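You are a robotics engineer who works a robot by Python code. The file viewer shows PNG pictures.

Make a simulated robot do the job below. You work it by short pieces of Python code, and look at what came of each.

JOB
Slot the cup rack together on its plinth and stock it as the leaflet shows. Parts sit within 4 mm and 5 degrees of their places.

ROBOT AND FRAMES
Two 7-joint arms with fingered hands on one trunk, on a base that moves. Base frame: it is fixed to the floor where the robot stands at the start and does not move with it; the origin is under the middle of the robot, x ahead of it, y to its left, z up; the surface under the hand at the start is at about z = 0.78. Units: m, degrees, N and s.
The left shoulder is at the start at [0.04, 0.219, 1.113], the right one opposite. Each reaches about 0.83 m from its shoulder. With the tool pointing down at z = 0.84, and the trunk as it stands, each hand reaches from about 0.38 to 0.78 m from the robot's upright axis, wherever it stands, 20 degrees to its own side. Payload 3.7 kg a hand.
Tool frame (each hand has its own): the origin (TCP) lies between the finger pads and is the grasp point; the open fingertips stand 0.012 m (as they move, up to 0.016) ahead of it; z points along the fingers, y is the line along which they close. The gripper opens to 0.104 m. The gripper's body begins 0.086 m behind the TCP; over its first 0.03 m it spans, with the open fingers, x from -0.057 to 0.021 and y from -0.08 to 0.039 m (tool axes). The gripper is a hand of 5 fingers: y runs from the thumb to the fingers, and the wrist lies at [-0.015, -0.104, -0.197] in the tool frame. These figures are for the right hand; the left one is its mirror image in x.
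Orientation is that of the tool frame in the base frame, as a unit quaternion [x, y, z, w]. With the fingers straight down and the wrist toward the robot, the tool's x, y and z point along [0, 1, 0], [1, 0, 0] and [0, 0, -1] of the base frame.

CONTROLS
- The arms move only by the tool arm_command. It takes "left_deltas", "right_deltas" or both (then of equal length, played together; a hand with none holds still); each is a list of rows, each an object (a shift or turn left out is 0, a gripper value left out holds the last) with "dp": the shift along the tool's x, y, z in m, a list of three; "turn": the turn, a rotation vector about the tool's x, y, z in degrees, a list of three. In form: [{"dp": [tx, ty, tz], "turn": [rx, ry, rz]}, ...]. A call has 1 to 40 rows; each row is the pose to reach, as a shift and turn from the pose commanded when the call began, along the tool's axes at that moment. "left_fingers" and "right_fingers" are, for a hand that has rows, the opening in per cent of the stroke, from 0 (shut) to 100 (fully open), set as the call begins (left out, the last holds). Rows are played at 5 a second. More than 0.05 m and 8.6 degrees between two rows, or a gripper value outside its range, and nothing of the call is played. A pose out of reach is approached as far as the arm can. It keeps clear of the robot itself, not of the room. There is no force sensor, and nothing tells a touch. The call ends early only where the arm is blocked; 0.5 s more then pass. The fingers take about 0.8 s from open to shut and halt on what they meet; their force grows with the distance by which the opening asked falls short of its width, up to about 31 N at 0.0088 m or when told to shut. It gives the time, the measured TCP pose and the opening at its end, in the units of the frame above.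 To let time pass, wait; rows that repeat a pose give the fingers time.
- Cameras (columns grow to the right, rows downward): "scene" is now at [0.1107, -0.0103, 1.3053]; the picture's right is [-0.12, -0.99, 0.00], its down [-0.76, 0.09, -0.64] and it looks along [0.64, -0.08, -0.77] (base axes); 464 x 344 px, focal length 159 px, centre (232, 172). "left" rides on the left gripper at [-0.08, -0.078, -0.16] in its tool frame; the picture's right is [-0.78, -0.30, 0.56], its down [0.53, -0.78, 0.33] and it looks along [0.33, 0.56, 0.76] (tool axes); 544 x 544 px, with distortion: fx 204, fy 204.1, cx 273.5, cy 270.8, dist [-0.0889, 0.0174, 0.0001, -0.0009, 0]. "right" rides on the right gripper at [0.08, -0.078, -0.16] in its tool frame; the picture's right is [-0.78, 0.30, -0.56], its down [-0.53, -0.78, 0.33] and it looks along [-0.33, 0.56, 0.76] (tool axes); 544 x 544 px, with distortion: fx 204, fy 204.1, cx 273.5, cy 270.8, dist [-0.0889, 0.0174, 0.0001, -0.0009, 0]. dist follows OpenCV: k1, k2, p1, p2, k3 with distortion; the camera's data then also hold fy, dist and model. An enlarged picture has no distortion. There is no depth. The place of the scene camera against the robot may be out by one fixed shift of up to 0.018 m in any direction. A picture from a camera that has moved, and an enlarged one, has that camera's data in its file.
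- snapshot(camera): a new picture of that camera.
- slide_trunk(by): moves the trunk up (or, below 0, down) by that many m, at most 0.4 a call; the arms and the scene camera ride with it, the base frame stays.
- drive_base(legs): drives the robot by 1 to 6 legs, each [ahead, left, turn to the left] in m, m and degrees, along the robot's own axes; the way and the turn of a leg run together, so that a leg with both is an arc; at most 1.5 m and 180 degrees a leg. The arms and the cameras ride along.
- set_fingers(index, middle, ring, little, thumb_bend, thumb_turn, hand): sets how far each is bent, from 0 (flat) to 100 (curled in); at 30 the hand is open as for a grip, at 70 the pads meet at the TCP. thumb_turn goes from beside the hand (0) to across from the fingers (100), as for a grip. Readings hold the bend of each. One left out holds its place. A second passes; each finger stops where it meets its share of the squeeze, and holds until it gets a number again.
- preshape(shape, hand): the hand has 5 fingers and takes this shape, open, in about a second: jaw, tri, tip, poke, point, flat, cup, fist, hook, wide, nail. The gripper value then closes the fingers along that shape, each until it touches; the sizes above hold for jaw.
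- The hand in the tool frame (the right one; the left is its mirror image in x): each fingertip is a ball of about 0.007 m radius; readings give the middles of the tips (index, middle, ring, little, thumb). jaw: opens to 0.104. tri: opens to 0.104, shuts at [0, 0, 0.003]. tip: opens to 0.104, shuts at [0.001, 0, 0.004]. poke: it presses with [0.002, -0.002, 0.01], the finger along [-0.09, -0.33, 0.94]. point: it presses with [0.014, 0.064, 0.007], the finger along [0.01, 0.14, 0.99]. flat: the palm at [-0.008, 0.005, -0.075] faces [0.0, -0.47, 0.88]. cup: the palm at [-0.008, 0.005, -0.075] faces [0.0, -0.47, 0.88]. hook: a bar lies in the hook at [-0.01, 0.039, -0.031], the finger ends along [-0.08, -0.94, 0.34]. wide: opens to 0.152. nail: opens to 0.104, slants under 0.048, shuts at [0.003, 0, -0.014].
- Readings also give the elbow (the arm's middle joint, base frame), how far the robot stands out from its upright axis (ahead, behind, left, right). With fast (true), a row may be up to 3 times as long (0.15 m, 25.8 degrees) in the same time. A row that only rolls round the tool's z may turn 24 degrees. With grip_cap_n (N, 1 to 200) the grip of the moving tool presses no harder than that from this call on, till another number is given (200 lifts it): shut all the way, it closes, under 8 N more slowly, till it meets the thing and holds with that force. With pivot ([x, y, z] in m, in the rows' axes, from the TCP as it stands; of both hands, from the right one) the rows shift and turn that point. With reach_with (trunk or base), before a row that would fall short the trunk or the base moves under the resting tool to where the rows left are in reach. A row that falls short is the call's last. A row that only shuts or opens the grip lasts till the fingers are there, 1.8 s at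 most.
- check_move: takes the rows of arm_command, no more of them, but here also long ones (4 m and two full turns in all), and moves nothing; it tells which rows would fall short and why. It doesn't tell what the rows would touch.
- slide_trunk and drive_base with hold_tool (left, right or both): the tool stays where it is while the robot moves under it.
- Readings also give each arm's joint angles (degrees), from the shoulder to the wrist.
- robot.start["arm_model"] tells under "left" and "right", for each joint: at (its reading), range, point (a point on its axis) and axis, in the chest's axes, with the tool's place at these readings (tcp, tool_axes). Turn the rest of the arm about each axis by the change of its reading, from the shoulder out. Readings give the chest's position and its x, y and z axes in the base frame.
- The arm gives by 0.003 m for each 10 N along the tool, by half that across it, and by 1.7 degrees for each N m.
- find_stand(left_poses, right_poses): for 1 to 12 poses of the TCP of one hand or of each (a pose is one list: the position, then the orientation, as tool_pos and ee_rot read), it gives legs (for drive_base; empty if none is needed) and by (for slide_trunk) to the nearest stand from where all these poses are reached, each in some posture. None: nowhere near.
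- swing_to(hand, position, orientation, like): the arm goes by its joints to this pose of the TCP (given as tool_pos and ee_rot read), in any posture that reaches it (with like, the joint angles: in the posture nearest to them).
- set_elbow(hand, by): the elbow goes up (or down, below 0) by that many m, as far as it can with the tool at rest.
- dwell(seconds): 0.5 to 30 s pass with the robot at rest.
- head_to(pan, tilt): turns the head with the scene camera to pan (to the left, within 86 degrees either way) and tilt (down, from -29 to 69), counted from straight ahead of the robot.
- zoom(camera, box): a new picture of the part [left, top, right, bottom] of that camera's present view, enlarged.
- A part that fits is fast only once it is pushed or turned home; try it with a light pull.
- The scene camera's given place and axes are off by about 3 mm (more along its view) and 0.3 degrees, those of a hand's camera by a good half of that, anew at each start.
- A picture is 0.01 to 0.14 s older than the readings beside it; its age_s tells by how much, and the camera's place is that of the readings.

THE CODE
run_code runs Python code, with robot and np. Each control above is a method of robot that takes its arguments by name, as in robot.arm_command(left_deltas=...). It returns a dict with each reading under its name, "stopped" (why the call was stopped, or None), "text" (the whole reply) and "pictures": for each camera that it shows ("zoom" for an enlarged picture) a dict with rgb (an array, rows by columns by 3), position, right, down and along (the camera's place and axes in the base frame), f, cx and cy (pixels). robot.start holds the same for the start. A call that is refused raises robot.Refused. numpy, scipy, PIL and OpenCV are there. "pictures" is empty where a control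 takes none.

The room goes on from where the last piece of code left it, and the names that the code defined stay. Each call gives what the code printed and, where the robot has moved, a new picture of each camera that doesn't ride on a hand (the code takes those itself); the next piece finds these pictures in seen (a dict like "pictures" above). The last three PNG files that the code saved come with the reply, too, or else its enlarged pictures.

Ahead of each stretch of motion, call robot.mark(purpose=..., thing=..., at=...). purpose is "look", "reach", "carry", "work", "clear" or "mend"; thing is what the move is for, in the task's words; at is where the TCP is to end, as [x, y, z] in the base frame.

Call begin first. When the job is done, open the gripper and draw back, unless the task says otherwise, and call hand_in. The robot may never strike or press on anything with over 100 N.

Request:
begin()

```text
The code runs in /workdir/runs/start0.
t: 0.0
left_tool_pos: [0.5361, 0.2438, 1.0432]
left_ee_rot: [0.707, 0.707, -0.001, -0.001]
left_gripper_width: 0.1033
left_shape: jaw
left_bend: [30.0, 30.0, 30.0, 30.0, 30.0, 97.0]
left_fingertips: [[-0.0053, 0.0579, 0.0029], [0.0109, 0.0591, 0.0039], [0.0281, 0.0609, -0.0006], [0.0426, 0.0574, -0.019], [0.0003, -0.0591, 0.0027]]
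left_joint angles: [79.2, 47.2, -50.0, 102.6, 60.6, -97.1, 42.3]
left_elbow: [0.2642, 0.4417, 1.082]
right_tool_pos: [0.5016, -0.1484, 1.0862]
right_ee_rot: [0.706, 0.708, 0.0, -0.001]
right_gripper_width: 0.1037
right_shape: jaw
right_bend: [30.0, 30.0, 30.0, 30.0, 30.0, 97.0]
right_fingertips: [[0.0061, 0.0575, 0.0028], [-0.0116, 0.0585, 0.0044], [-0.028, 0.06, 0.0003], [-0.0428, 0.0571, -0.0193], [-0.0003, -0.0595, 0.0017]]
right_joint angles: [112.2, 42.4, -85.2, 106.5, 78.1, -88.0, 63.9]
right_elbow: [0.2676, -0.418, 1.2084]
trunk travel left (down, up): [-0.35, 0.121]
robot x, y, heading: [0.0017, 0.0006, 0.2]
stands out: [0.614, 0.373, 0.521, 0.483]
chest position: [0.0021, 0.0011, 1.1119]
chest axes: [[1.0, 0.0, -0.0022], [0.0, 1.0, -0.0003], [0.0022, 0.0003, 1.0]]
head pan, tilt: [-7.0, 50.0]
at 0 s; pictures: scene
```

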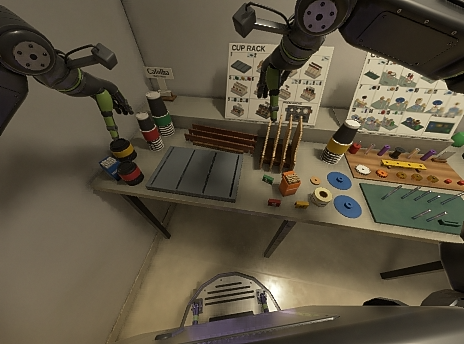

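```python
from PIL import Image
import os
print(os.getcwd())
print(robot.start.keys())
print(robot.start['pictures']['scene'].keys())
def save(p,name,scale=1):
    im=Image.fromarray(p['rgb'].astype('uint8'))
    if scale!=1: im=im.resize((int(im.width*scale),int(im.height*scale)),Image.LANCZOS)
    im.save(name)
z=robot.zoom(camera='scene',box=[215,35,335,135]); p=z['pictures']['zoom']; print(p['rgb'].shape, {k:v for k,v in p.items() if k!='rgb'}); save(p,'a.png')
z=robot.zoom(camera='scene',box=[90,85,260,215]); p=z['pictures']['zoom']; save(p,'b.png')
z=robot.zoom(camera='scene',box=[240,100,380,225]); p=z['pictures']['zoom']; save(p,'c.png')
print(robot.start['arm_model'])
```

```text
/workdir/runs/start0
dict_keys(['stopped', 'text', 't', 'left_tool_pos', 'left_ee_rot', 'left_gripper_width', 'left_shape', 'left_bend', 'left_fingertips', 'left_joint angles', 'left_elbow', 'right_tool_pos', 'right_ee_rot', 'right_gripper_width', 'right_shape', 'right_bend', 'right_fingertips', 'right_joint angles', 'right_elbow', 'trunk travel left (down, up)', 'robot x, y, heading', 'stands out', 'chest position', 'chest axes', 'head pan, tilt', 'pictures', 'arm_model'])
dict_keys(['position', 'right', 'down', 'along', 'f', 'cx', 'cy', 'age_s', 'rgb'])
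(344, 464, 3) {'position': array([ 0.1107, -0.0103,  1.3053]), 'right': array([-1.215e-01, -9.926e-01,  6.000e-04]), 'down': array([-0.7618,  0.0929, -0.6411]), 'along': array([ 0.6363, -0.0783, -0.7675]), 'f': 548.4, 'cx': 84.1, 'cy': 471.3, 'age_s': 0.043}
{'left': {'at': [79.24, 47.25, -50.01, 102.59, 60.56, -97.12, 42.29], 'range': [[-66.0, 170.0], [-23.0, 147.0], [-147.0, 147.0], [2.0, 144.0], [-164.0, 164.0], [-115.0, 115.0], [-172.0, 172.0]], 'point': [[0.0376, 0.1503, 0.0007], [0.0376, 0.2188, 0.0007], [0.1011, 0.2887, -0.0112], [0.2626, 0.4413, -0.0284], [0.3264, 0.3908, 0.0223], [0.4279, 0.2578, 0.1303], [0.4611, 0.2579, 0.0864]], 'axis': [[0.0, -1.0, -0.0003], [0.1845, -0.0003, 0.9828], [-0.6672, -0.7343, 0.125], [0.3224, -0.436, -0.8402], [-0.5099, 0.6678, -0.5422], [-0.5361, -0.7397, -0.4069], [-0.6043, -0.0003, 0.7967]], 'slides': [False, False, False, False, False, False, False], 'tcp': [0.533, 0.2429, -0.0667], 'tool_axes': [[-0.0001, 1.0, 0.0003], [1.0, 0.0001, 0.0032], [0.0032, 0.0003, -1.0]]}, 'right': {'at': [112.22, 42.41, -85.22, 106.51, 78.09, -88.05, 63.89], 'range': [[-66.0, 170.0], [-23.0, 147.0], [-147.0, 147.0], [2.0, 144.0], [-164.0, 164.0], [-115.0, 115.0], [-172.0, 172.0]], 'point': [[0.0376, -0.151, 0.0006], [0.0376, -0.2195, 0.0006], [0.1026, -0.2837, 0.0273], [0.266, -0.4188, 0.0962], [0.3172, -0.3435, 0.1259], [0.3912, -0.1649, 0.1736], [0.4244, -0.1648, 0.1297]], 'axis': [[0.0, -1.0, -0.0003], [0.3802, 0.0003, -0.9249], [0.6828, -0.6746, 0.2805], [-0.4309, -0.0618, 0.9003], [0.3715, 0.897, 0.2394], [0.7158, -0.441, 0.5415], [0.6036, 0.0008, -0.7973]], 'slides': [False, False, False, False, False, False, False], 'tcp': [0.4961, -0.1497, -0.0234], 'tool_axes': [[0.0003, 1.0, 0.0012], [1.0, -0.0003, 0.0022], [0.0022, 0.0012, -1.0]]}}
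at 0 s; pictures: a.png, b.png, c.png
```

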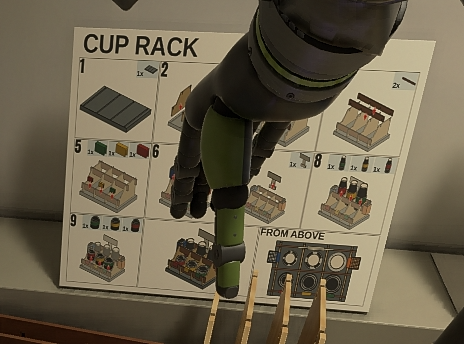

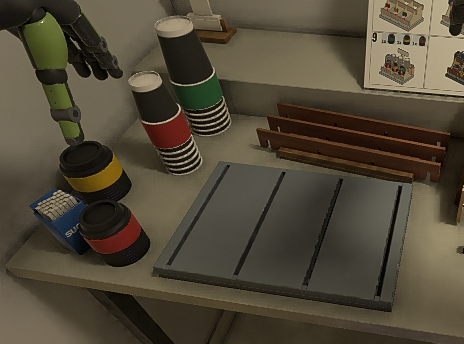

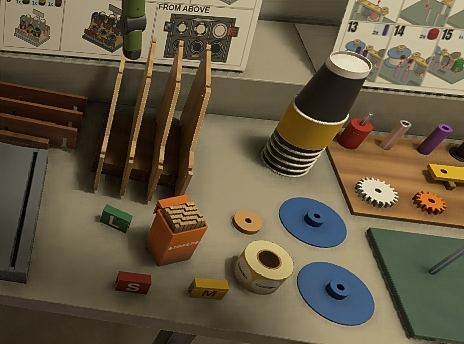

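```python
l=robot.snapshot(camera='left')['pictures']['left']; r=robot.snapshot(camera='right')['pictures']['right']
save(l,'a.png',1.8); save(r,'b.png',1.8)
for p in (l,r): print({k:v for k,v in p.items() if k!='rgb'})
s=robot.snapshot(camera='scene')['pictures']['scene']; save(s,'c.png',2.5)
```

```text
{'position': array([0.4612, 0.1627, 1.2021]), 'right': array([-0.2986, -0.7755, -0.5562]), 'down': array([-0.7765,  0.5363, -0.3308]), 'along': array([ 0.555 ,  0.3332, -0.7623]), 'f': 204.0, 'cx': 273.5, 'cy': 270.8, 'fy': 204.1, 'dist': array([-0.0889,  0.0174,  0.0001, -0.0009,  0.    ]), 'model': 'radial', 'age_s': 0.025}
{'position': array([ 0.4234, -0.0686,  1.2478]), 'right': array([ 0.2969, -0.7764,  0.5559]), 'down': array([-0.7778, -0.5344, -0.3309]), 'along': array([ 0.5541, -0.3342, -0.7625]), 'f': 204.0, 'cx': 273.5, 'cy': 270.8, 'fy': 204.1, 'dist': array([-0.0889,  0.0174,  0.0001, -0.0009,  0.    ]), 'model': 'radial', 'age_s': 0.03}
at 0 s; pictures: a.png, b.png, c.png
```

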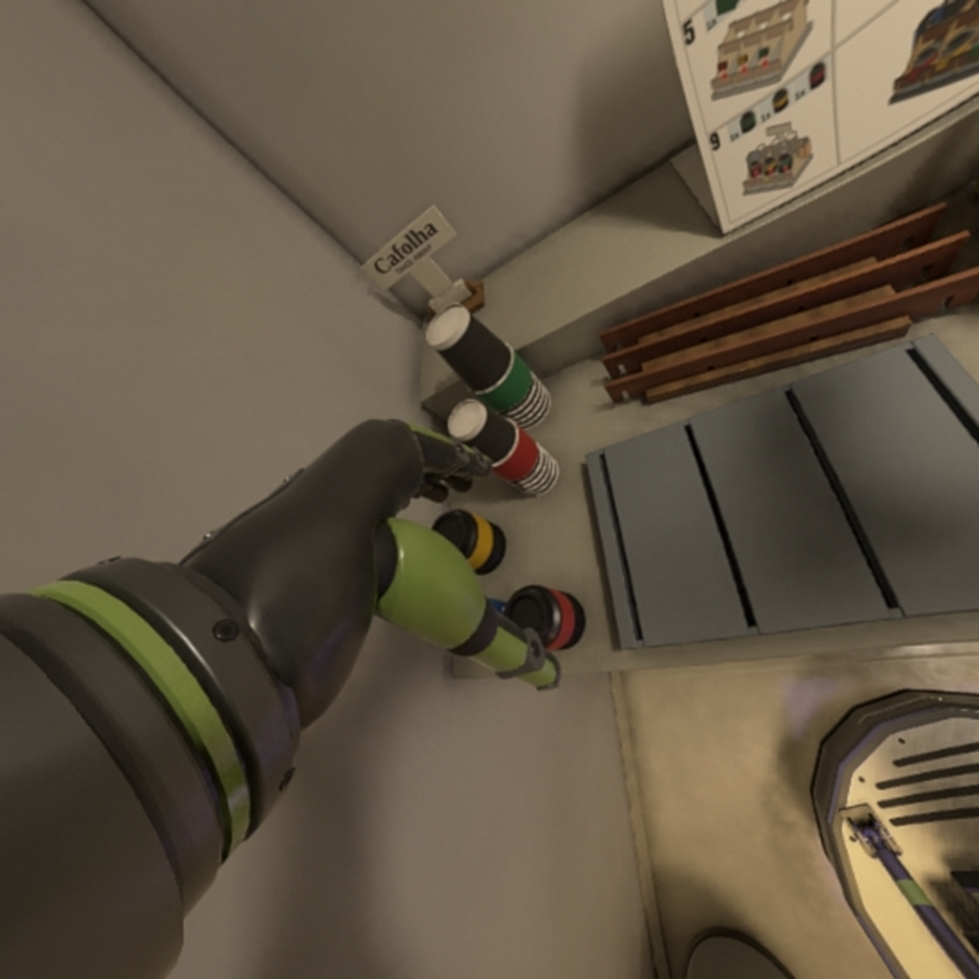

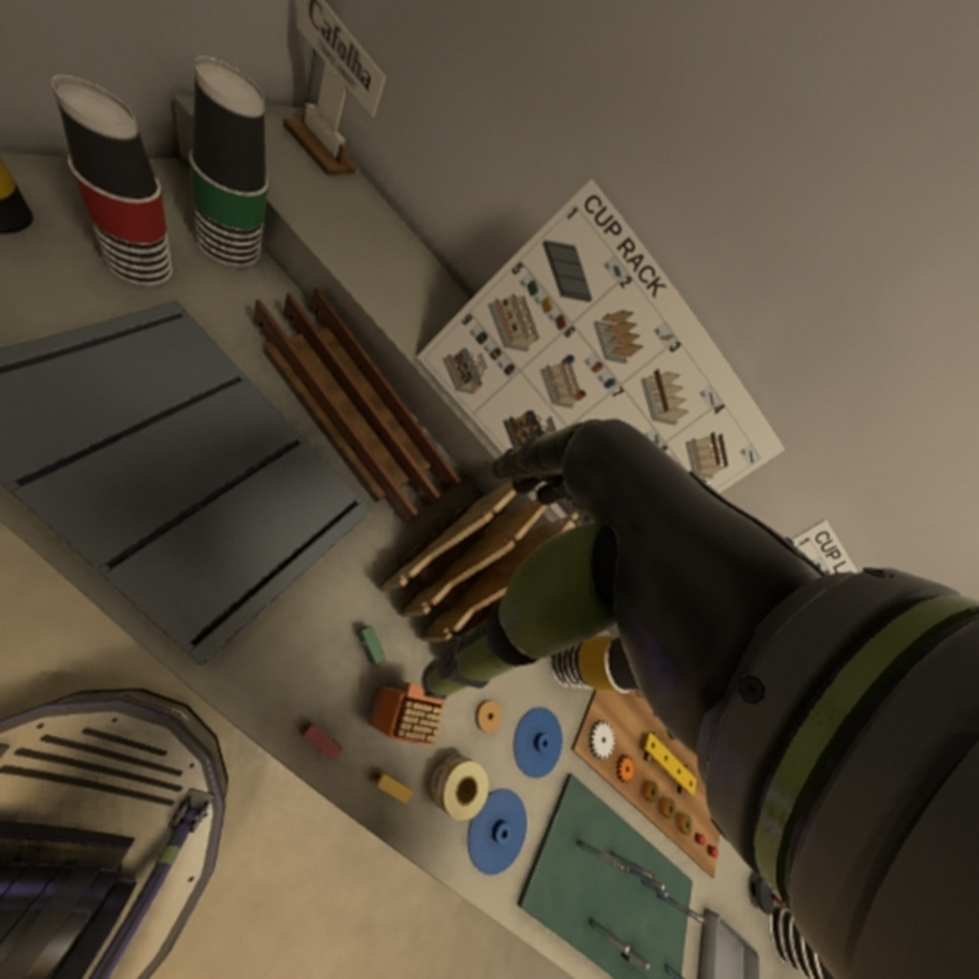

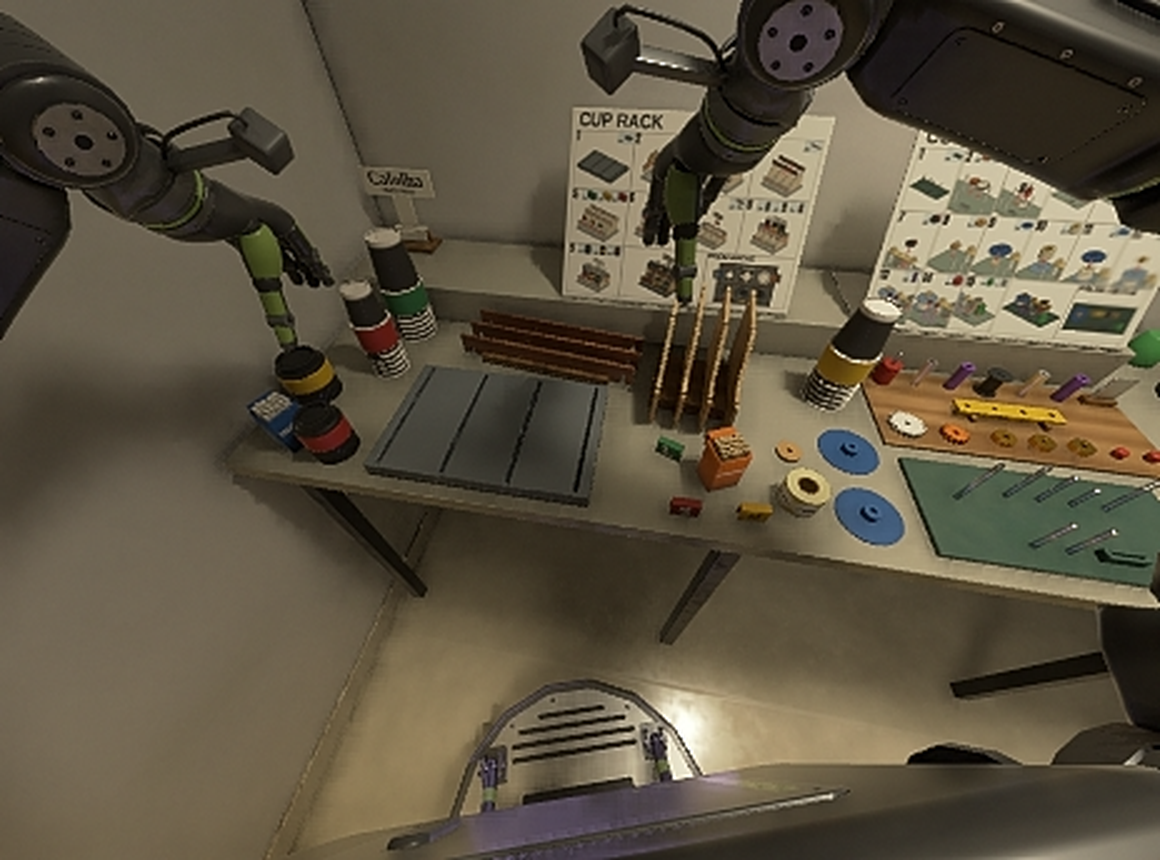

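```python
def zm(cam,box,name=None,scale=1):
    z=robot.zoom(camera=cam,box=list(box)); p=z['pictures']['zoom']
    if name: save(p,name,scale)
    return p
p=zm('right',[290,110,380,200],'a.png',1.8)
p=zm('right',[330,170,420,260],'b.png',1.8)
p=zm('right',[270,160,360,250],'c.png',1.8)
print(p['rgb'].shape,{k:v for k,v in p.items() if k!='rgb'})
```

```text
(544, 544, 3) {'position': array([ 0.4234, -0.0686,  1.2478]), 'right': array([ 0.2969, -0.7764,  0.5559]), 'down': array([-0.7778, -0.5344, -0.3309]), 'along': array([ 0.5541, -0.3342, -0.7625]), 'f': 1170.2, 'cx': 22.9, 'cy': 663.2, 'age_s': 0.03}
at 0 s; pictures: a.png, b.png, c.png
```

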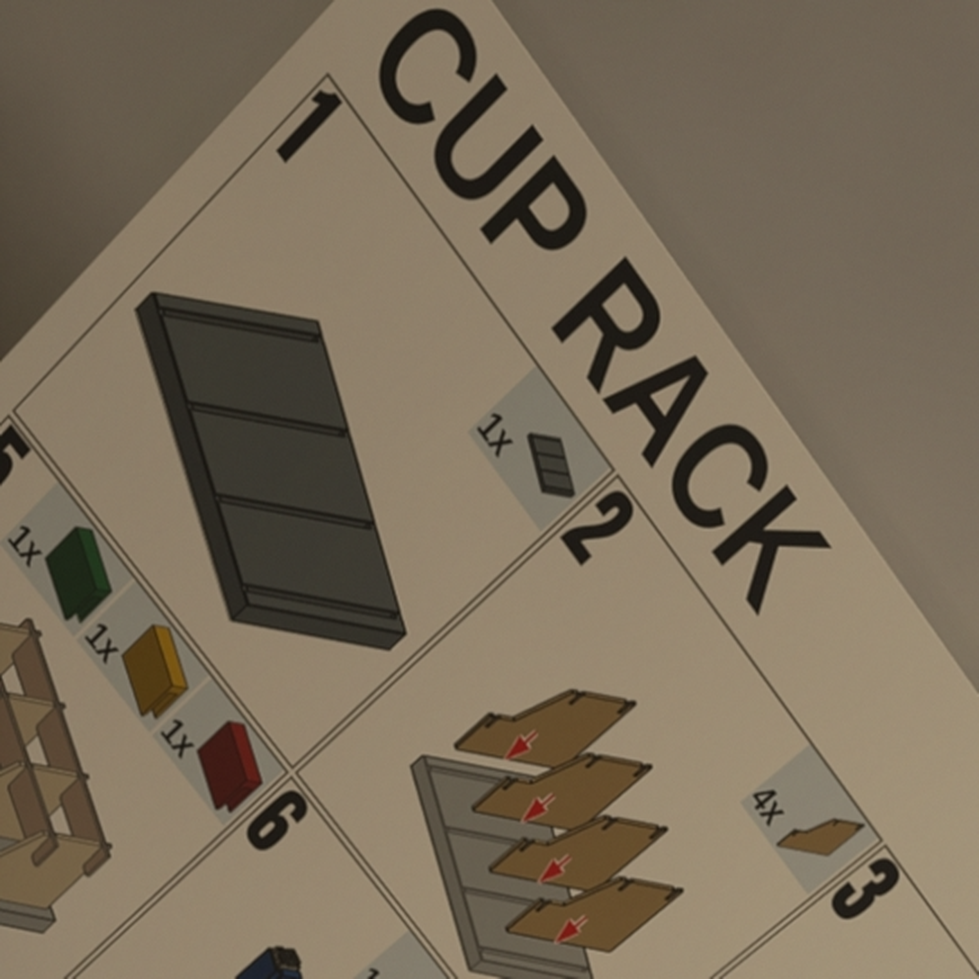

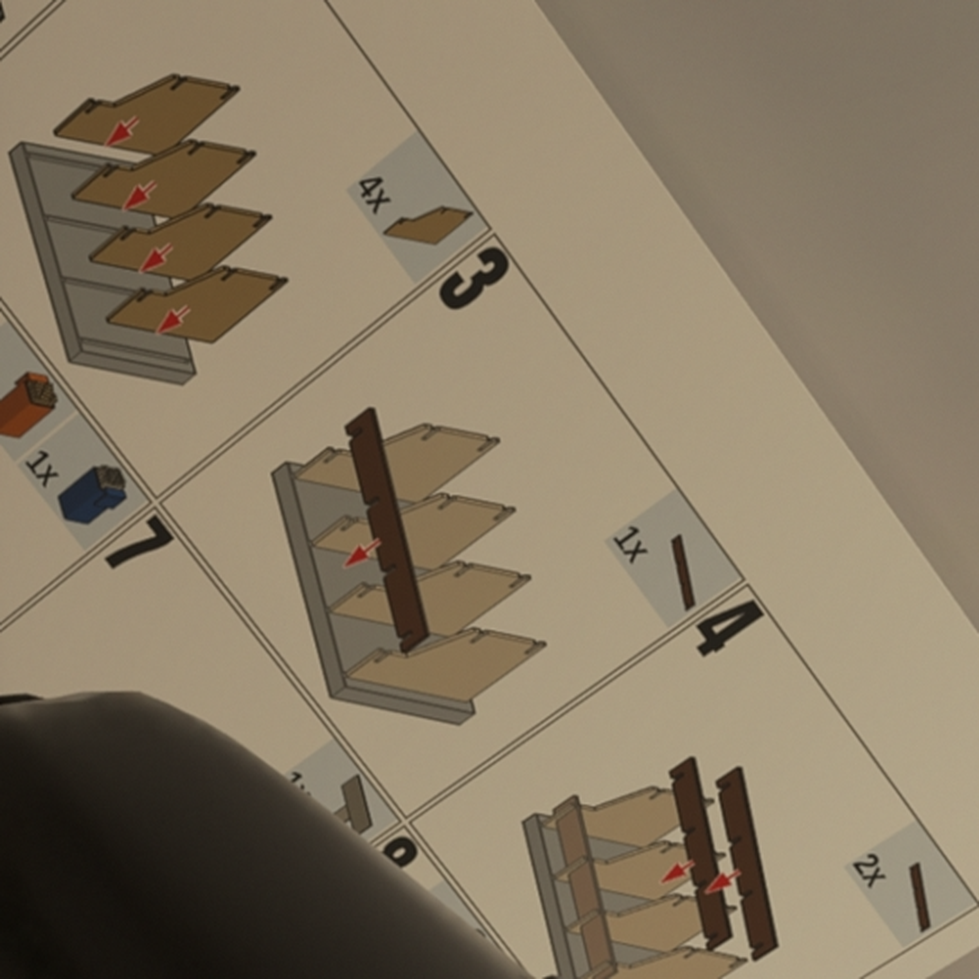

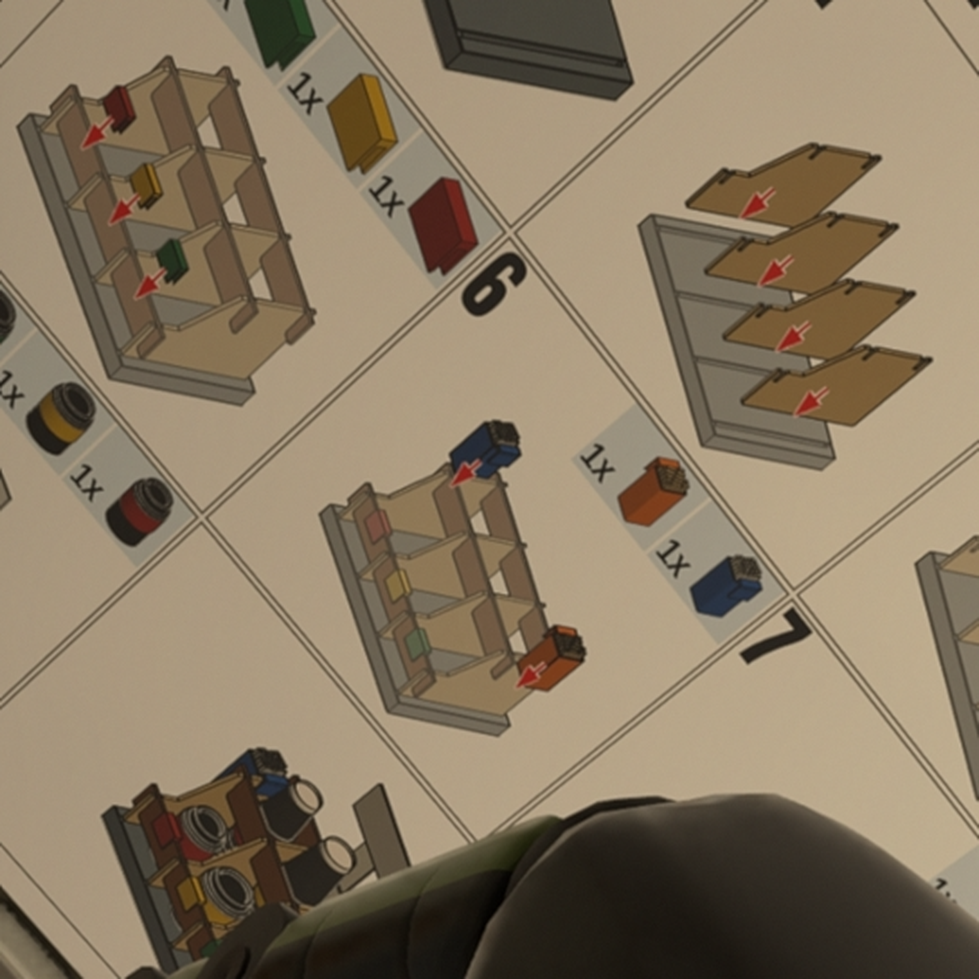

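```python
p=zm('scene',[222,45,282,90],'a.png',2.2)
p=zm('scene',[280,48,340,102],'b.png',2.2)
p=zm('scene',[255,92,320,130],'c.png',2.2)
print(p['rgb'].shape,{k:v for k,v in p.items() if k!='rgb'})
```

```text
(344, 464, 3) {'position': array([ 0.1107, -0.0103,  1.3053]), 'right': array([-1.215e-01, -9.926e-01,  6.000e-04]), 'down': array([-0.7618,  0.0929, -0.6411]), 'along': array([ 0.6363, -0.0783, -0.7675]), 'f': 1138.1, 'cx': -164.2, 'cy': 607.4, 'age_s': 0.043}
at 0 s; pictures: a.png, b.png, c.png
```

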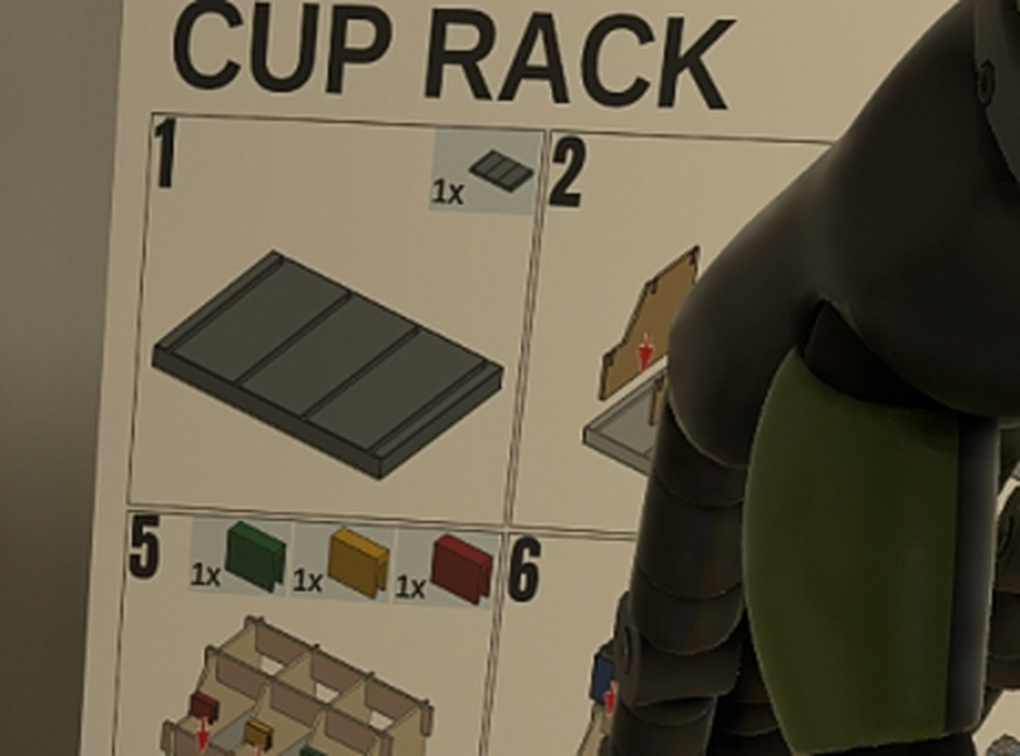

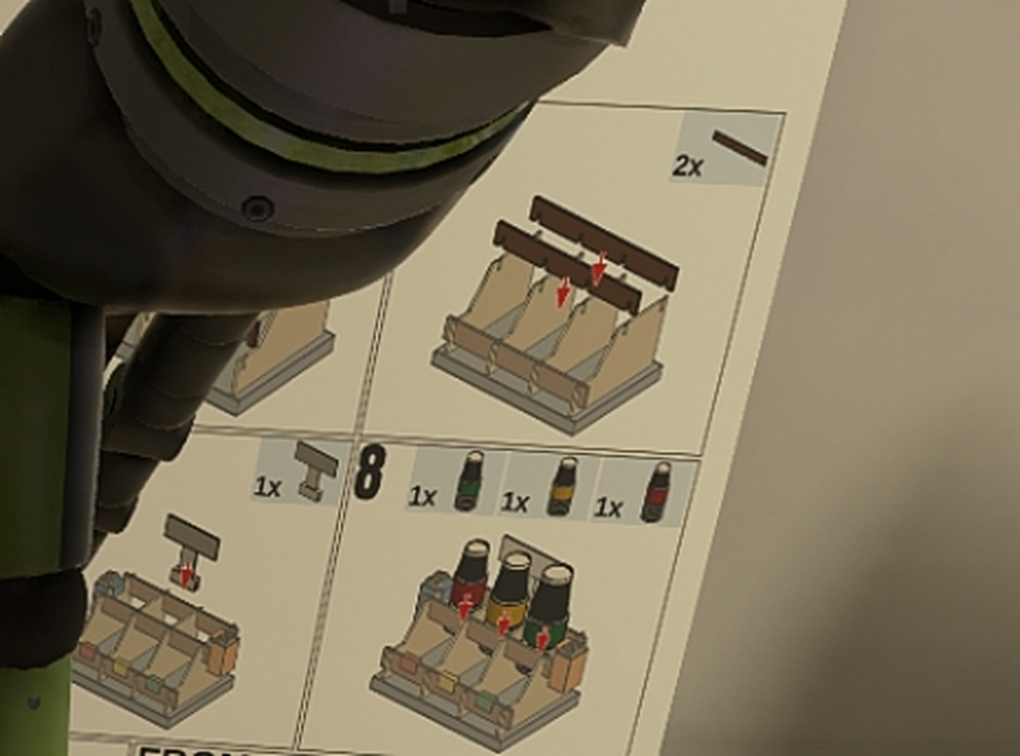

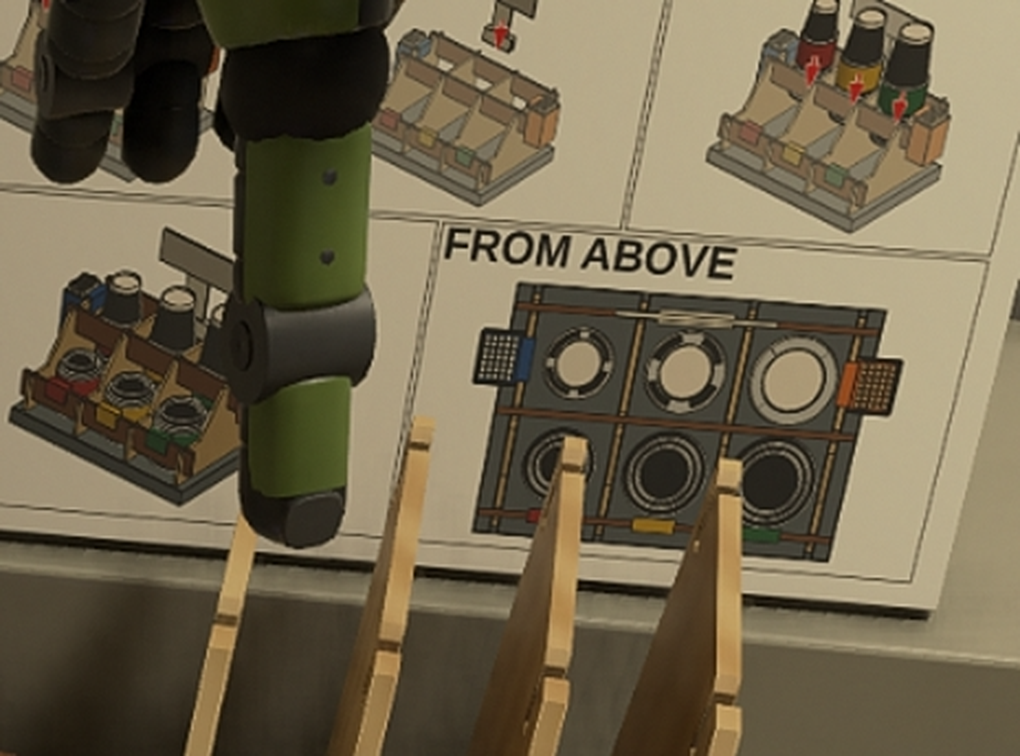

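```python
p=zm('scene',[222,72,282,122],'a.png',2.2)
p=zm('left',[380,0,480,115],'b.png',1.8)
p=zm('right',[380,380,544,544],'c.png',1.8)
```

```text
at 0 s; pictures: a.png, b.png, c.png
```

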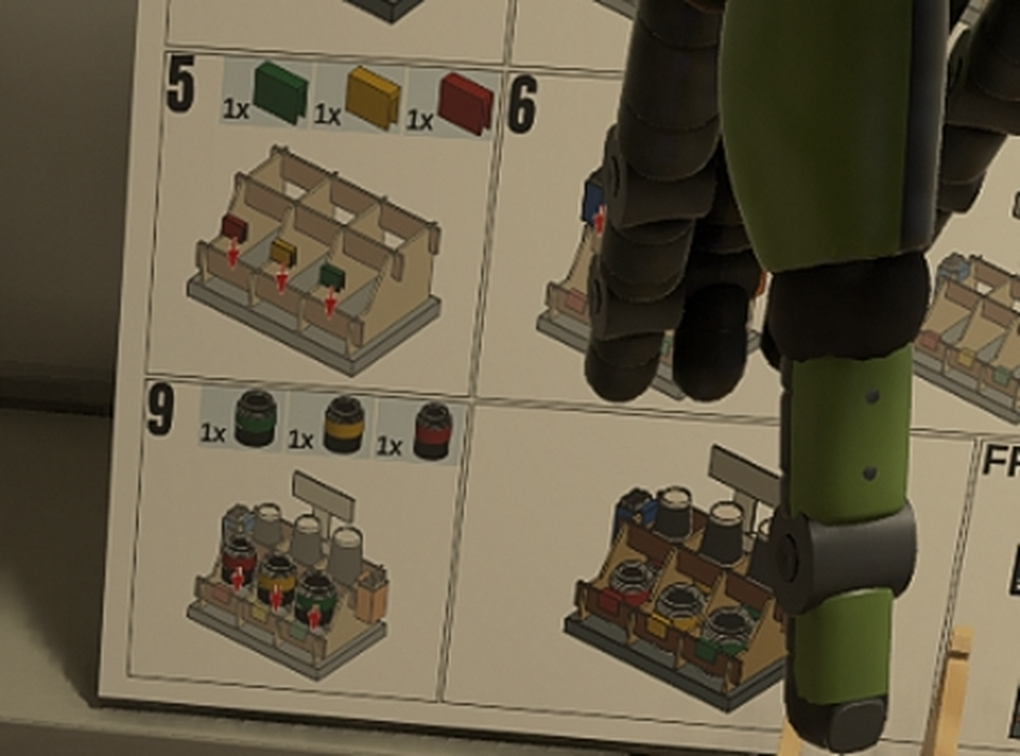

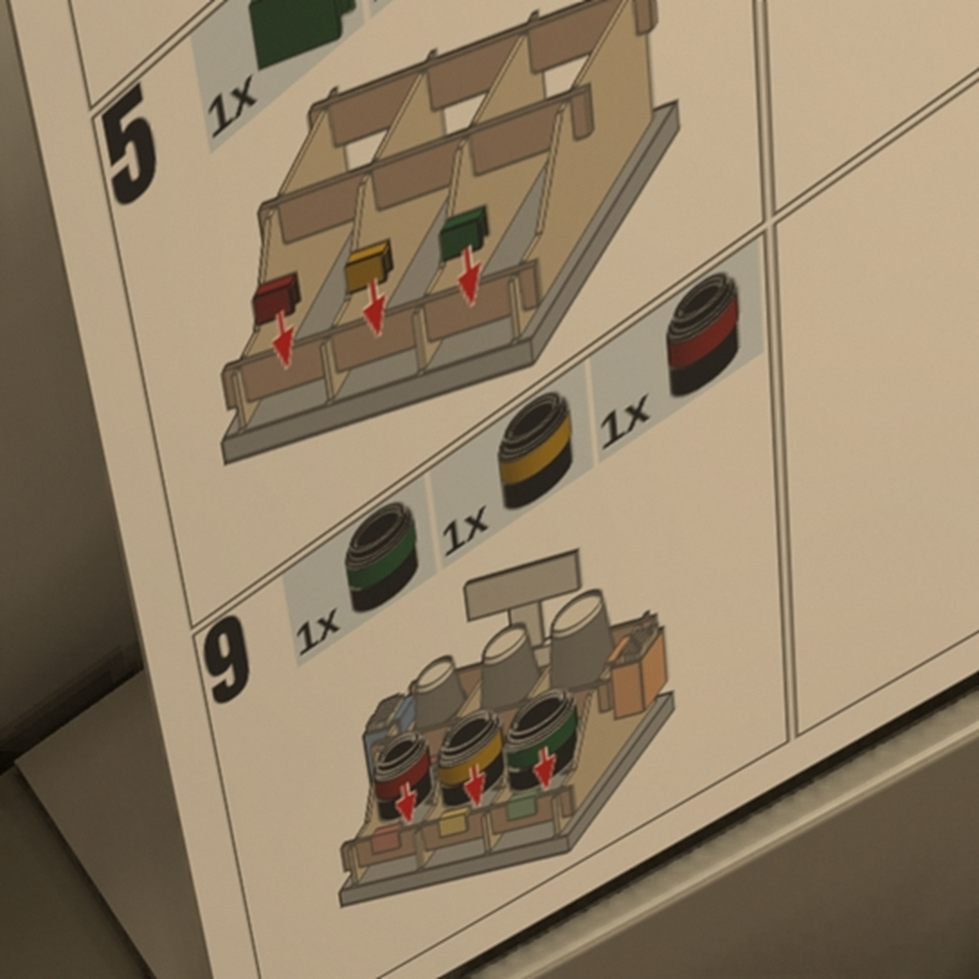

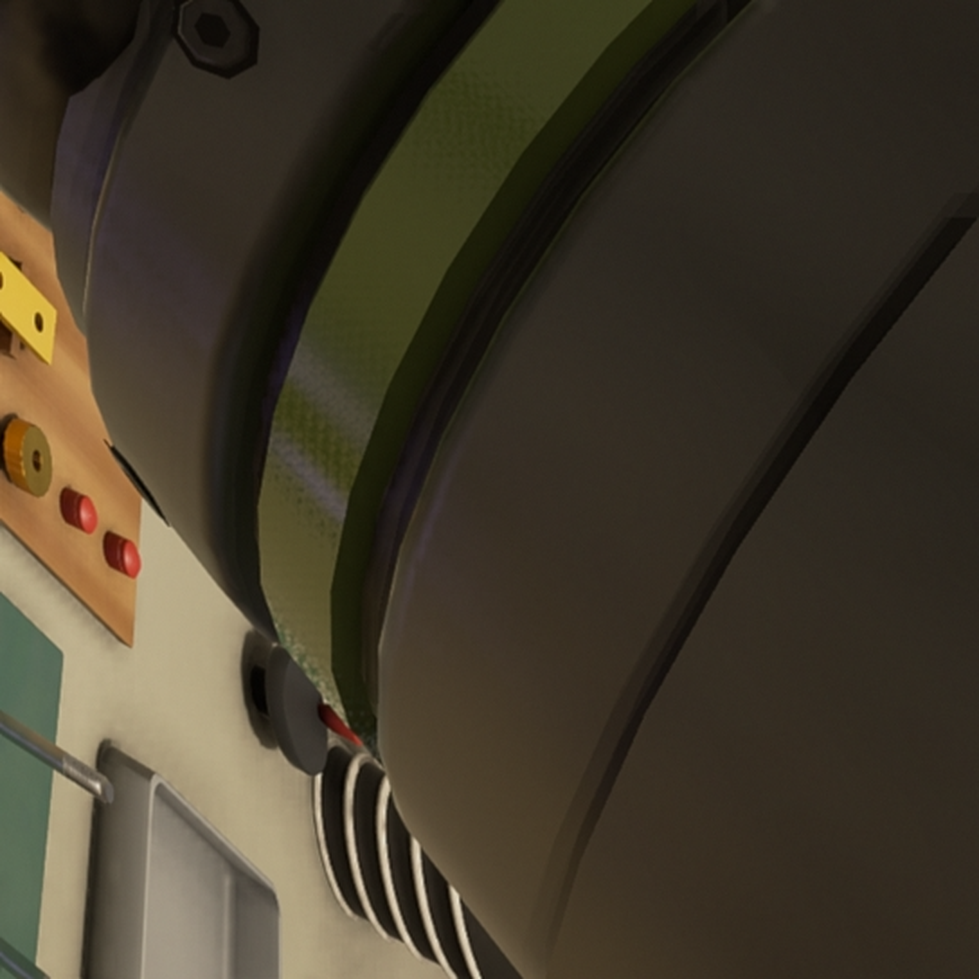

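```python
p=zm('scene',[340,40,464,160],'a.png',2.2)
p=zm('scene',[340,110,464,250],'b.png',2.2)
p=zm('scene',[85,55,195,195],'c.png',2.2)
```

```text
at 0 s; pictures: a.png, b.png, c.png
```

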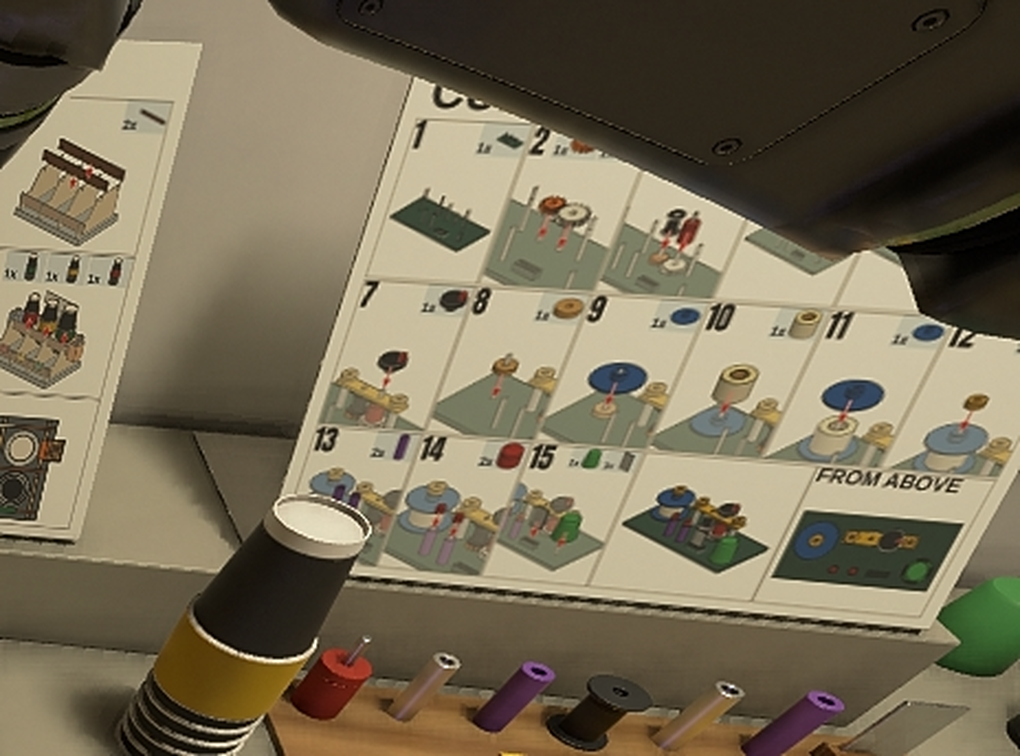

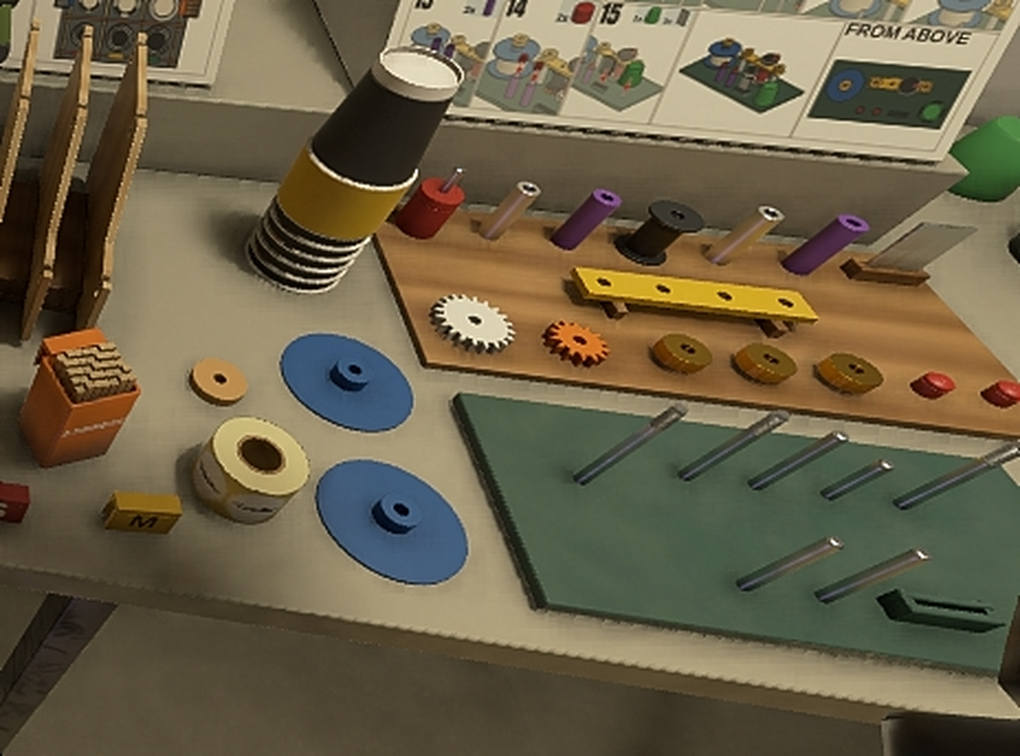

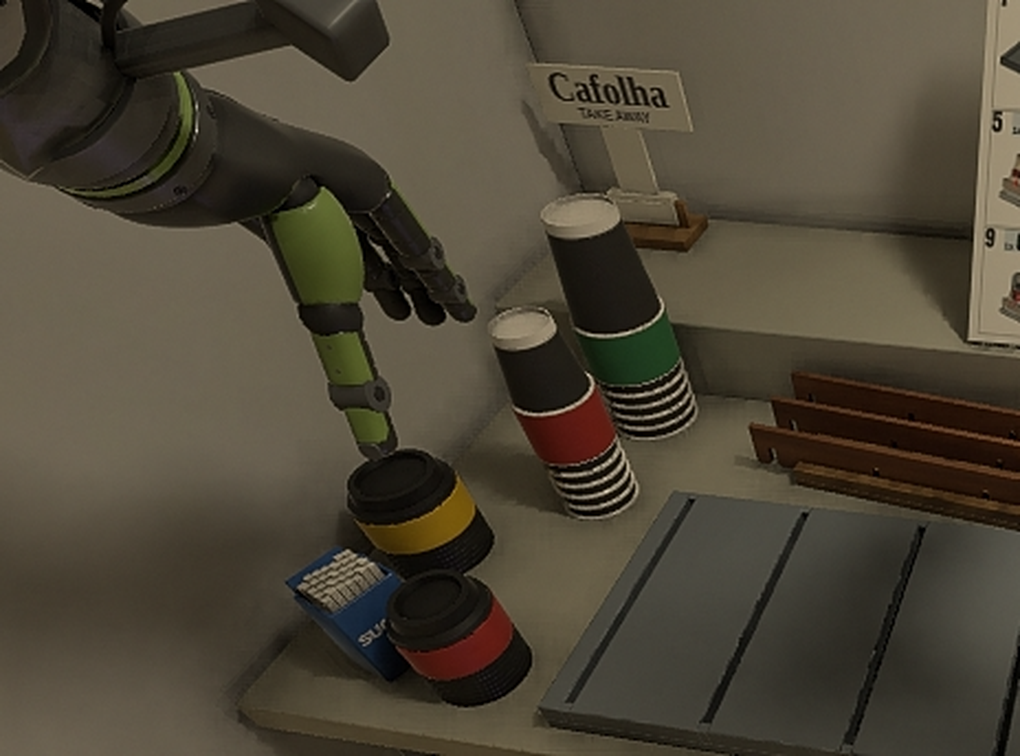

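```python
S0=s; L0=l; R0=r
robot.mark(purpose='look',thing='green lid stack',at=[0.50,-0.148,1.086])
o=robot.head_to(pan=-55,tilt=40)
print(o['text'])
s=robot.snapshot(camera='scene')['pictures']['scene']; save(s,'c.png',2.5)
```

```text
t: 1.6
left_tool_pos: [0.5363, 0.2442, 1.043]
left_ee_rot: [0.707, 0.707, -0.001, -0.001]
left_gripper_width: 0.1033
left_shape: jaw
left_bend: [30.0, 30.0, 30.0, 30.0, 30.0, 97.0]
left_fingertips: [[-0.0053, 0.0579, 0.0029], [0.0109, 0.0591, 0.0039], [0.0281, 0.0609, -0.0006], [0.0426, 0.0574, -0.019], [0.0003, -0.0591, 0.0027]]
left_joint angles: [79.2, 47.3, -50.0, 102.5, 60.6, -97.1, 42.2]
left_elbow: [0.2642, 0.4417, 1.082]
right_tool_pos: [0.5018, -0.1487, 1.0862]
right_ee_rot: [0.706, 0.708, -0.001, -0.002]
right_gripper_width: 0.1037
right_shape: jaw
right_bend: [30.0, 30.0, 30.0, 30.0, 30.0, 97.0]
right_fingertips: [[0.0061, 0.0575, 0.0028], [-0.0116, 0.0585, 0.0044], [-0.028, 0.06, 0.0003], [-0.0428, 0.0571, -0.0193], [-0.0003, -0.0595, 0.0017]]
right_joint angles: [112.2, 42.4, -85.2, 106.4, 78.1, -88.1, 63.8]
right_elbow: [0.2676, -0.418, 1.2084]
trunk travel left (down, up): [-0.35, 0.121]
robot x, y, heading: [0.0017, 0.0006, 0.2]
stands out: [0.614, 0.373, 0.521, 0.483]
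chest position: [0.0021, 0.001, 1.1119]
chest axes: [[1.0, 0.0, -0.0022], [0.0, 1.0, -0.0003], [0.0022, 0.0003, 1.0]]
head pan, tilt: [-54.9, 39.9]
at 2 s; pictures: scene, c.png
```

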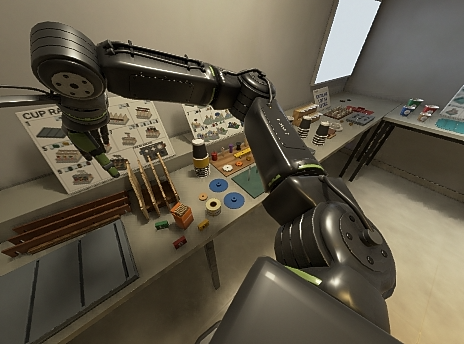

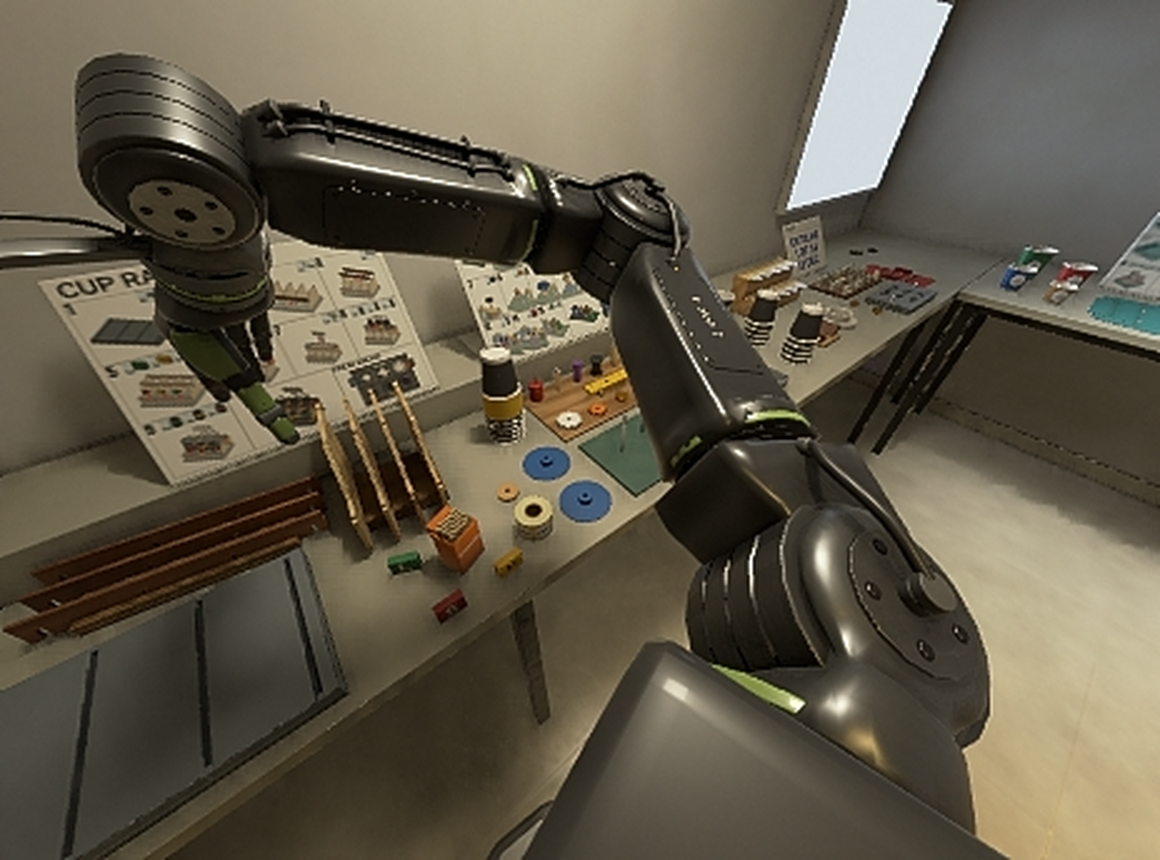

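```python
S1=s
p=zm('scene',[275,80,385,165],'a.png',2.2)
p=zm('scene',[384,80,464,150],'b.png',2.2)
p=zm('scene',[115,145,195,225],'c.png',2.2)
```

```text
at 2 s; pictures: a.png, b.png, c.png
```

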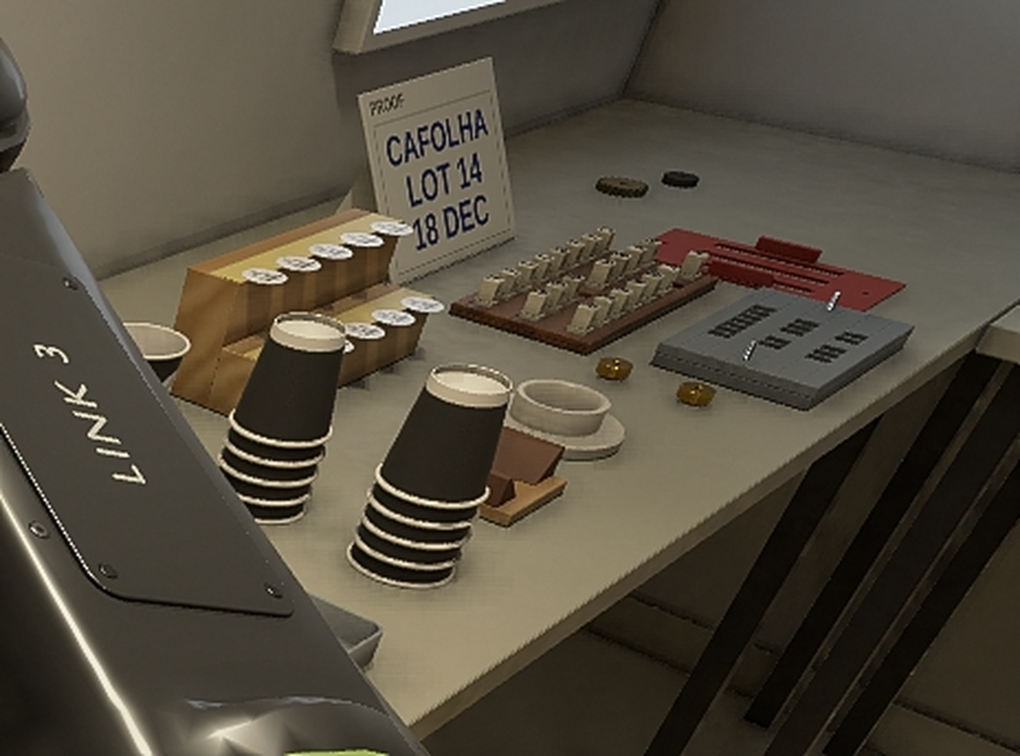

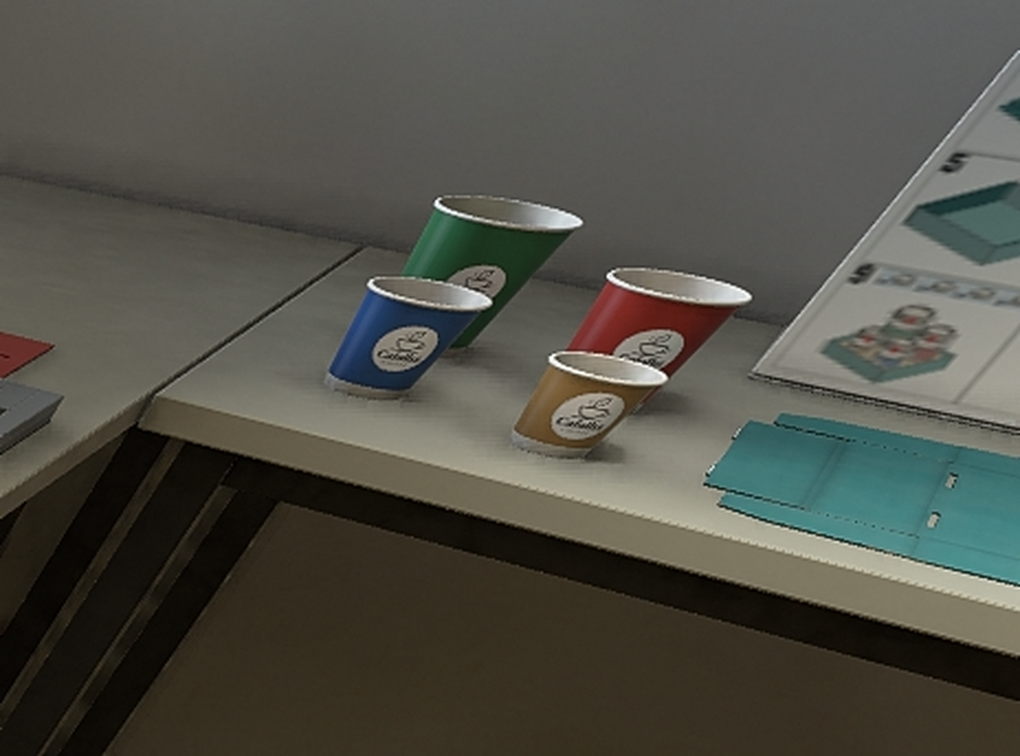

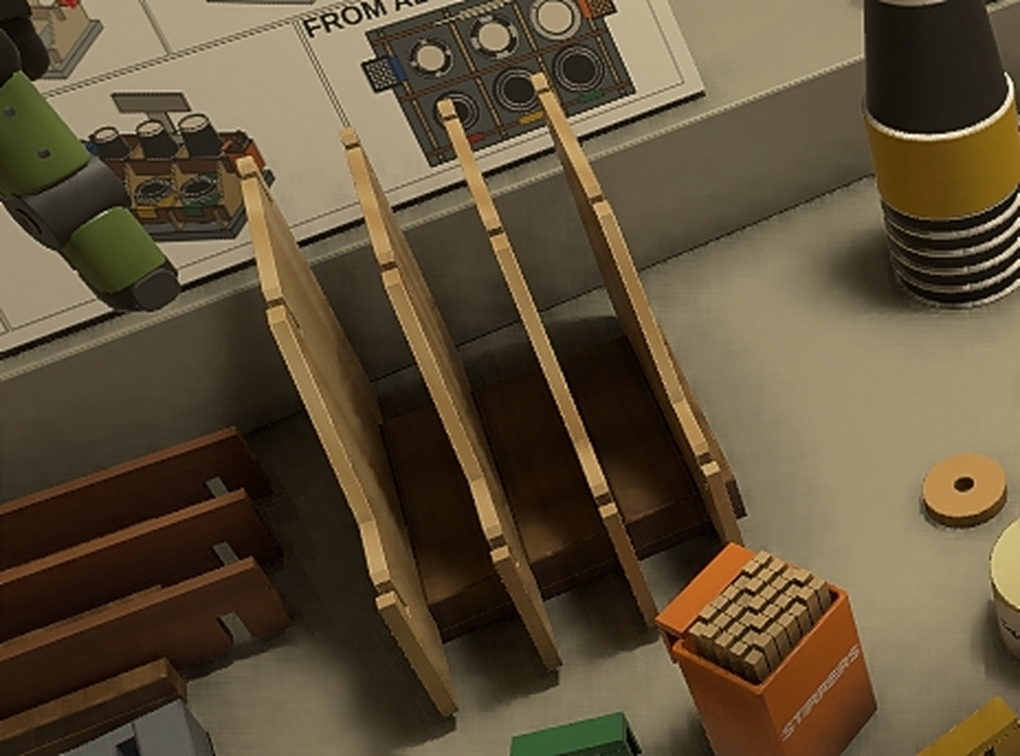

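```python
p=zm('left',[340,440,480,544],'a.png',1.8)
p=zm('left',[220,150,360,400],'b.png',1.8)
p=zm('right',[0,0,220,180],'c.png',1.8)
```

```text
at 2 s; pictures: a.png, b.png, c.png
```

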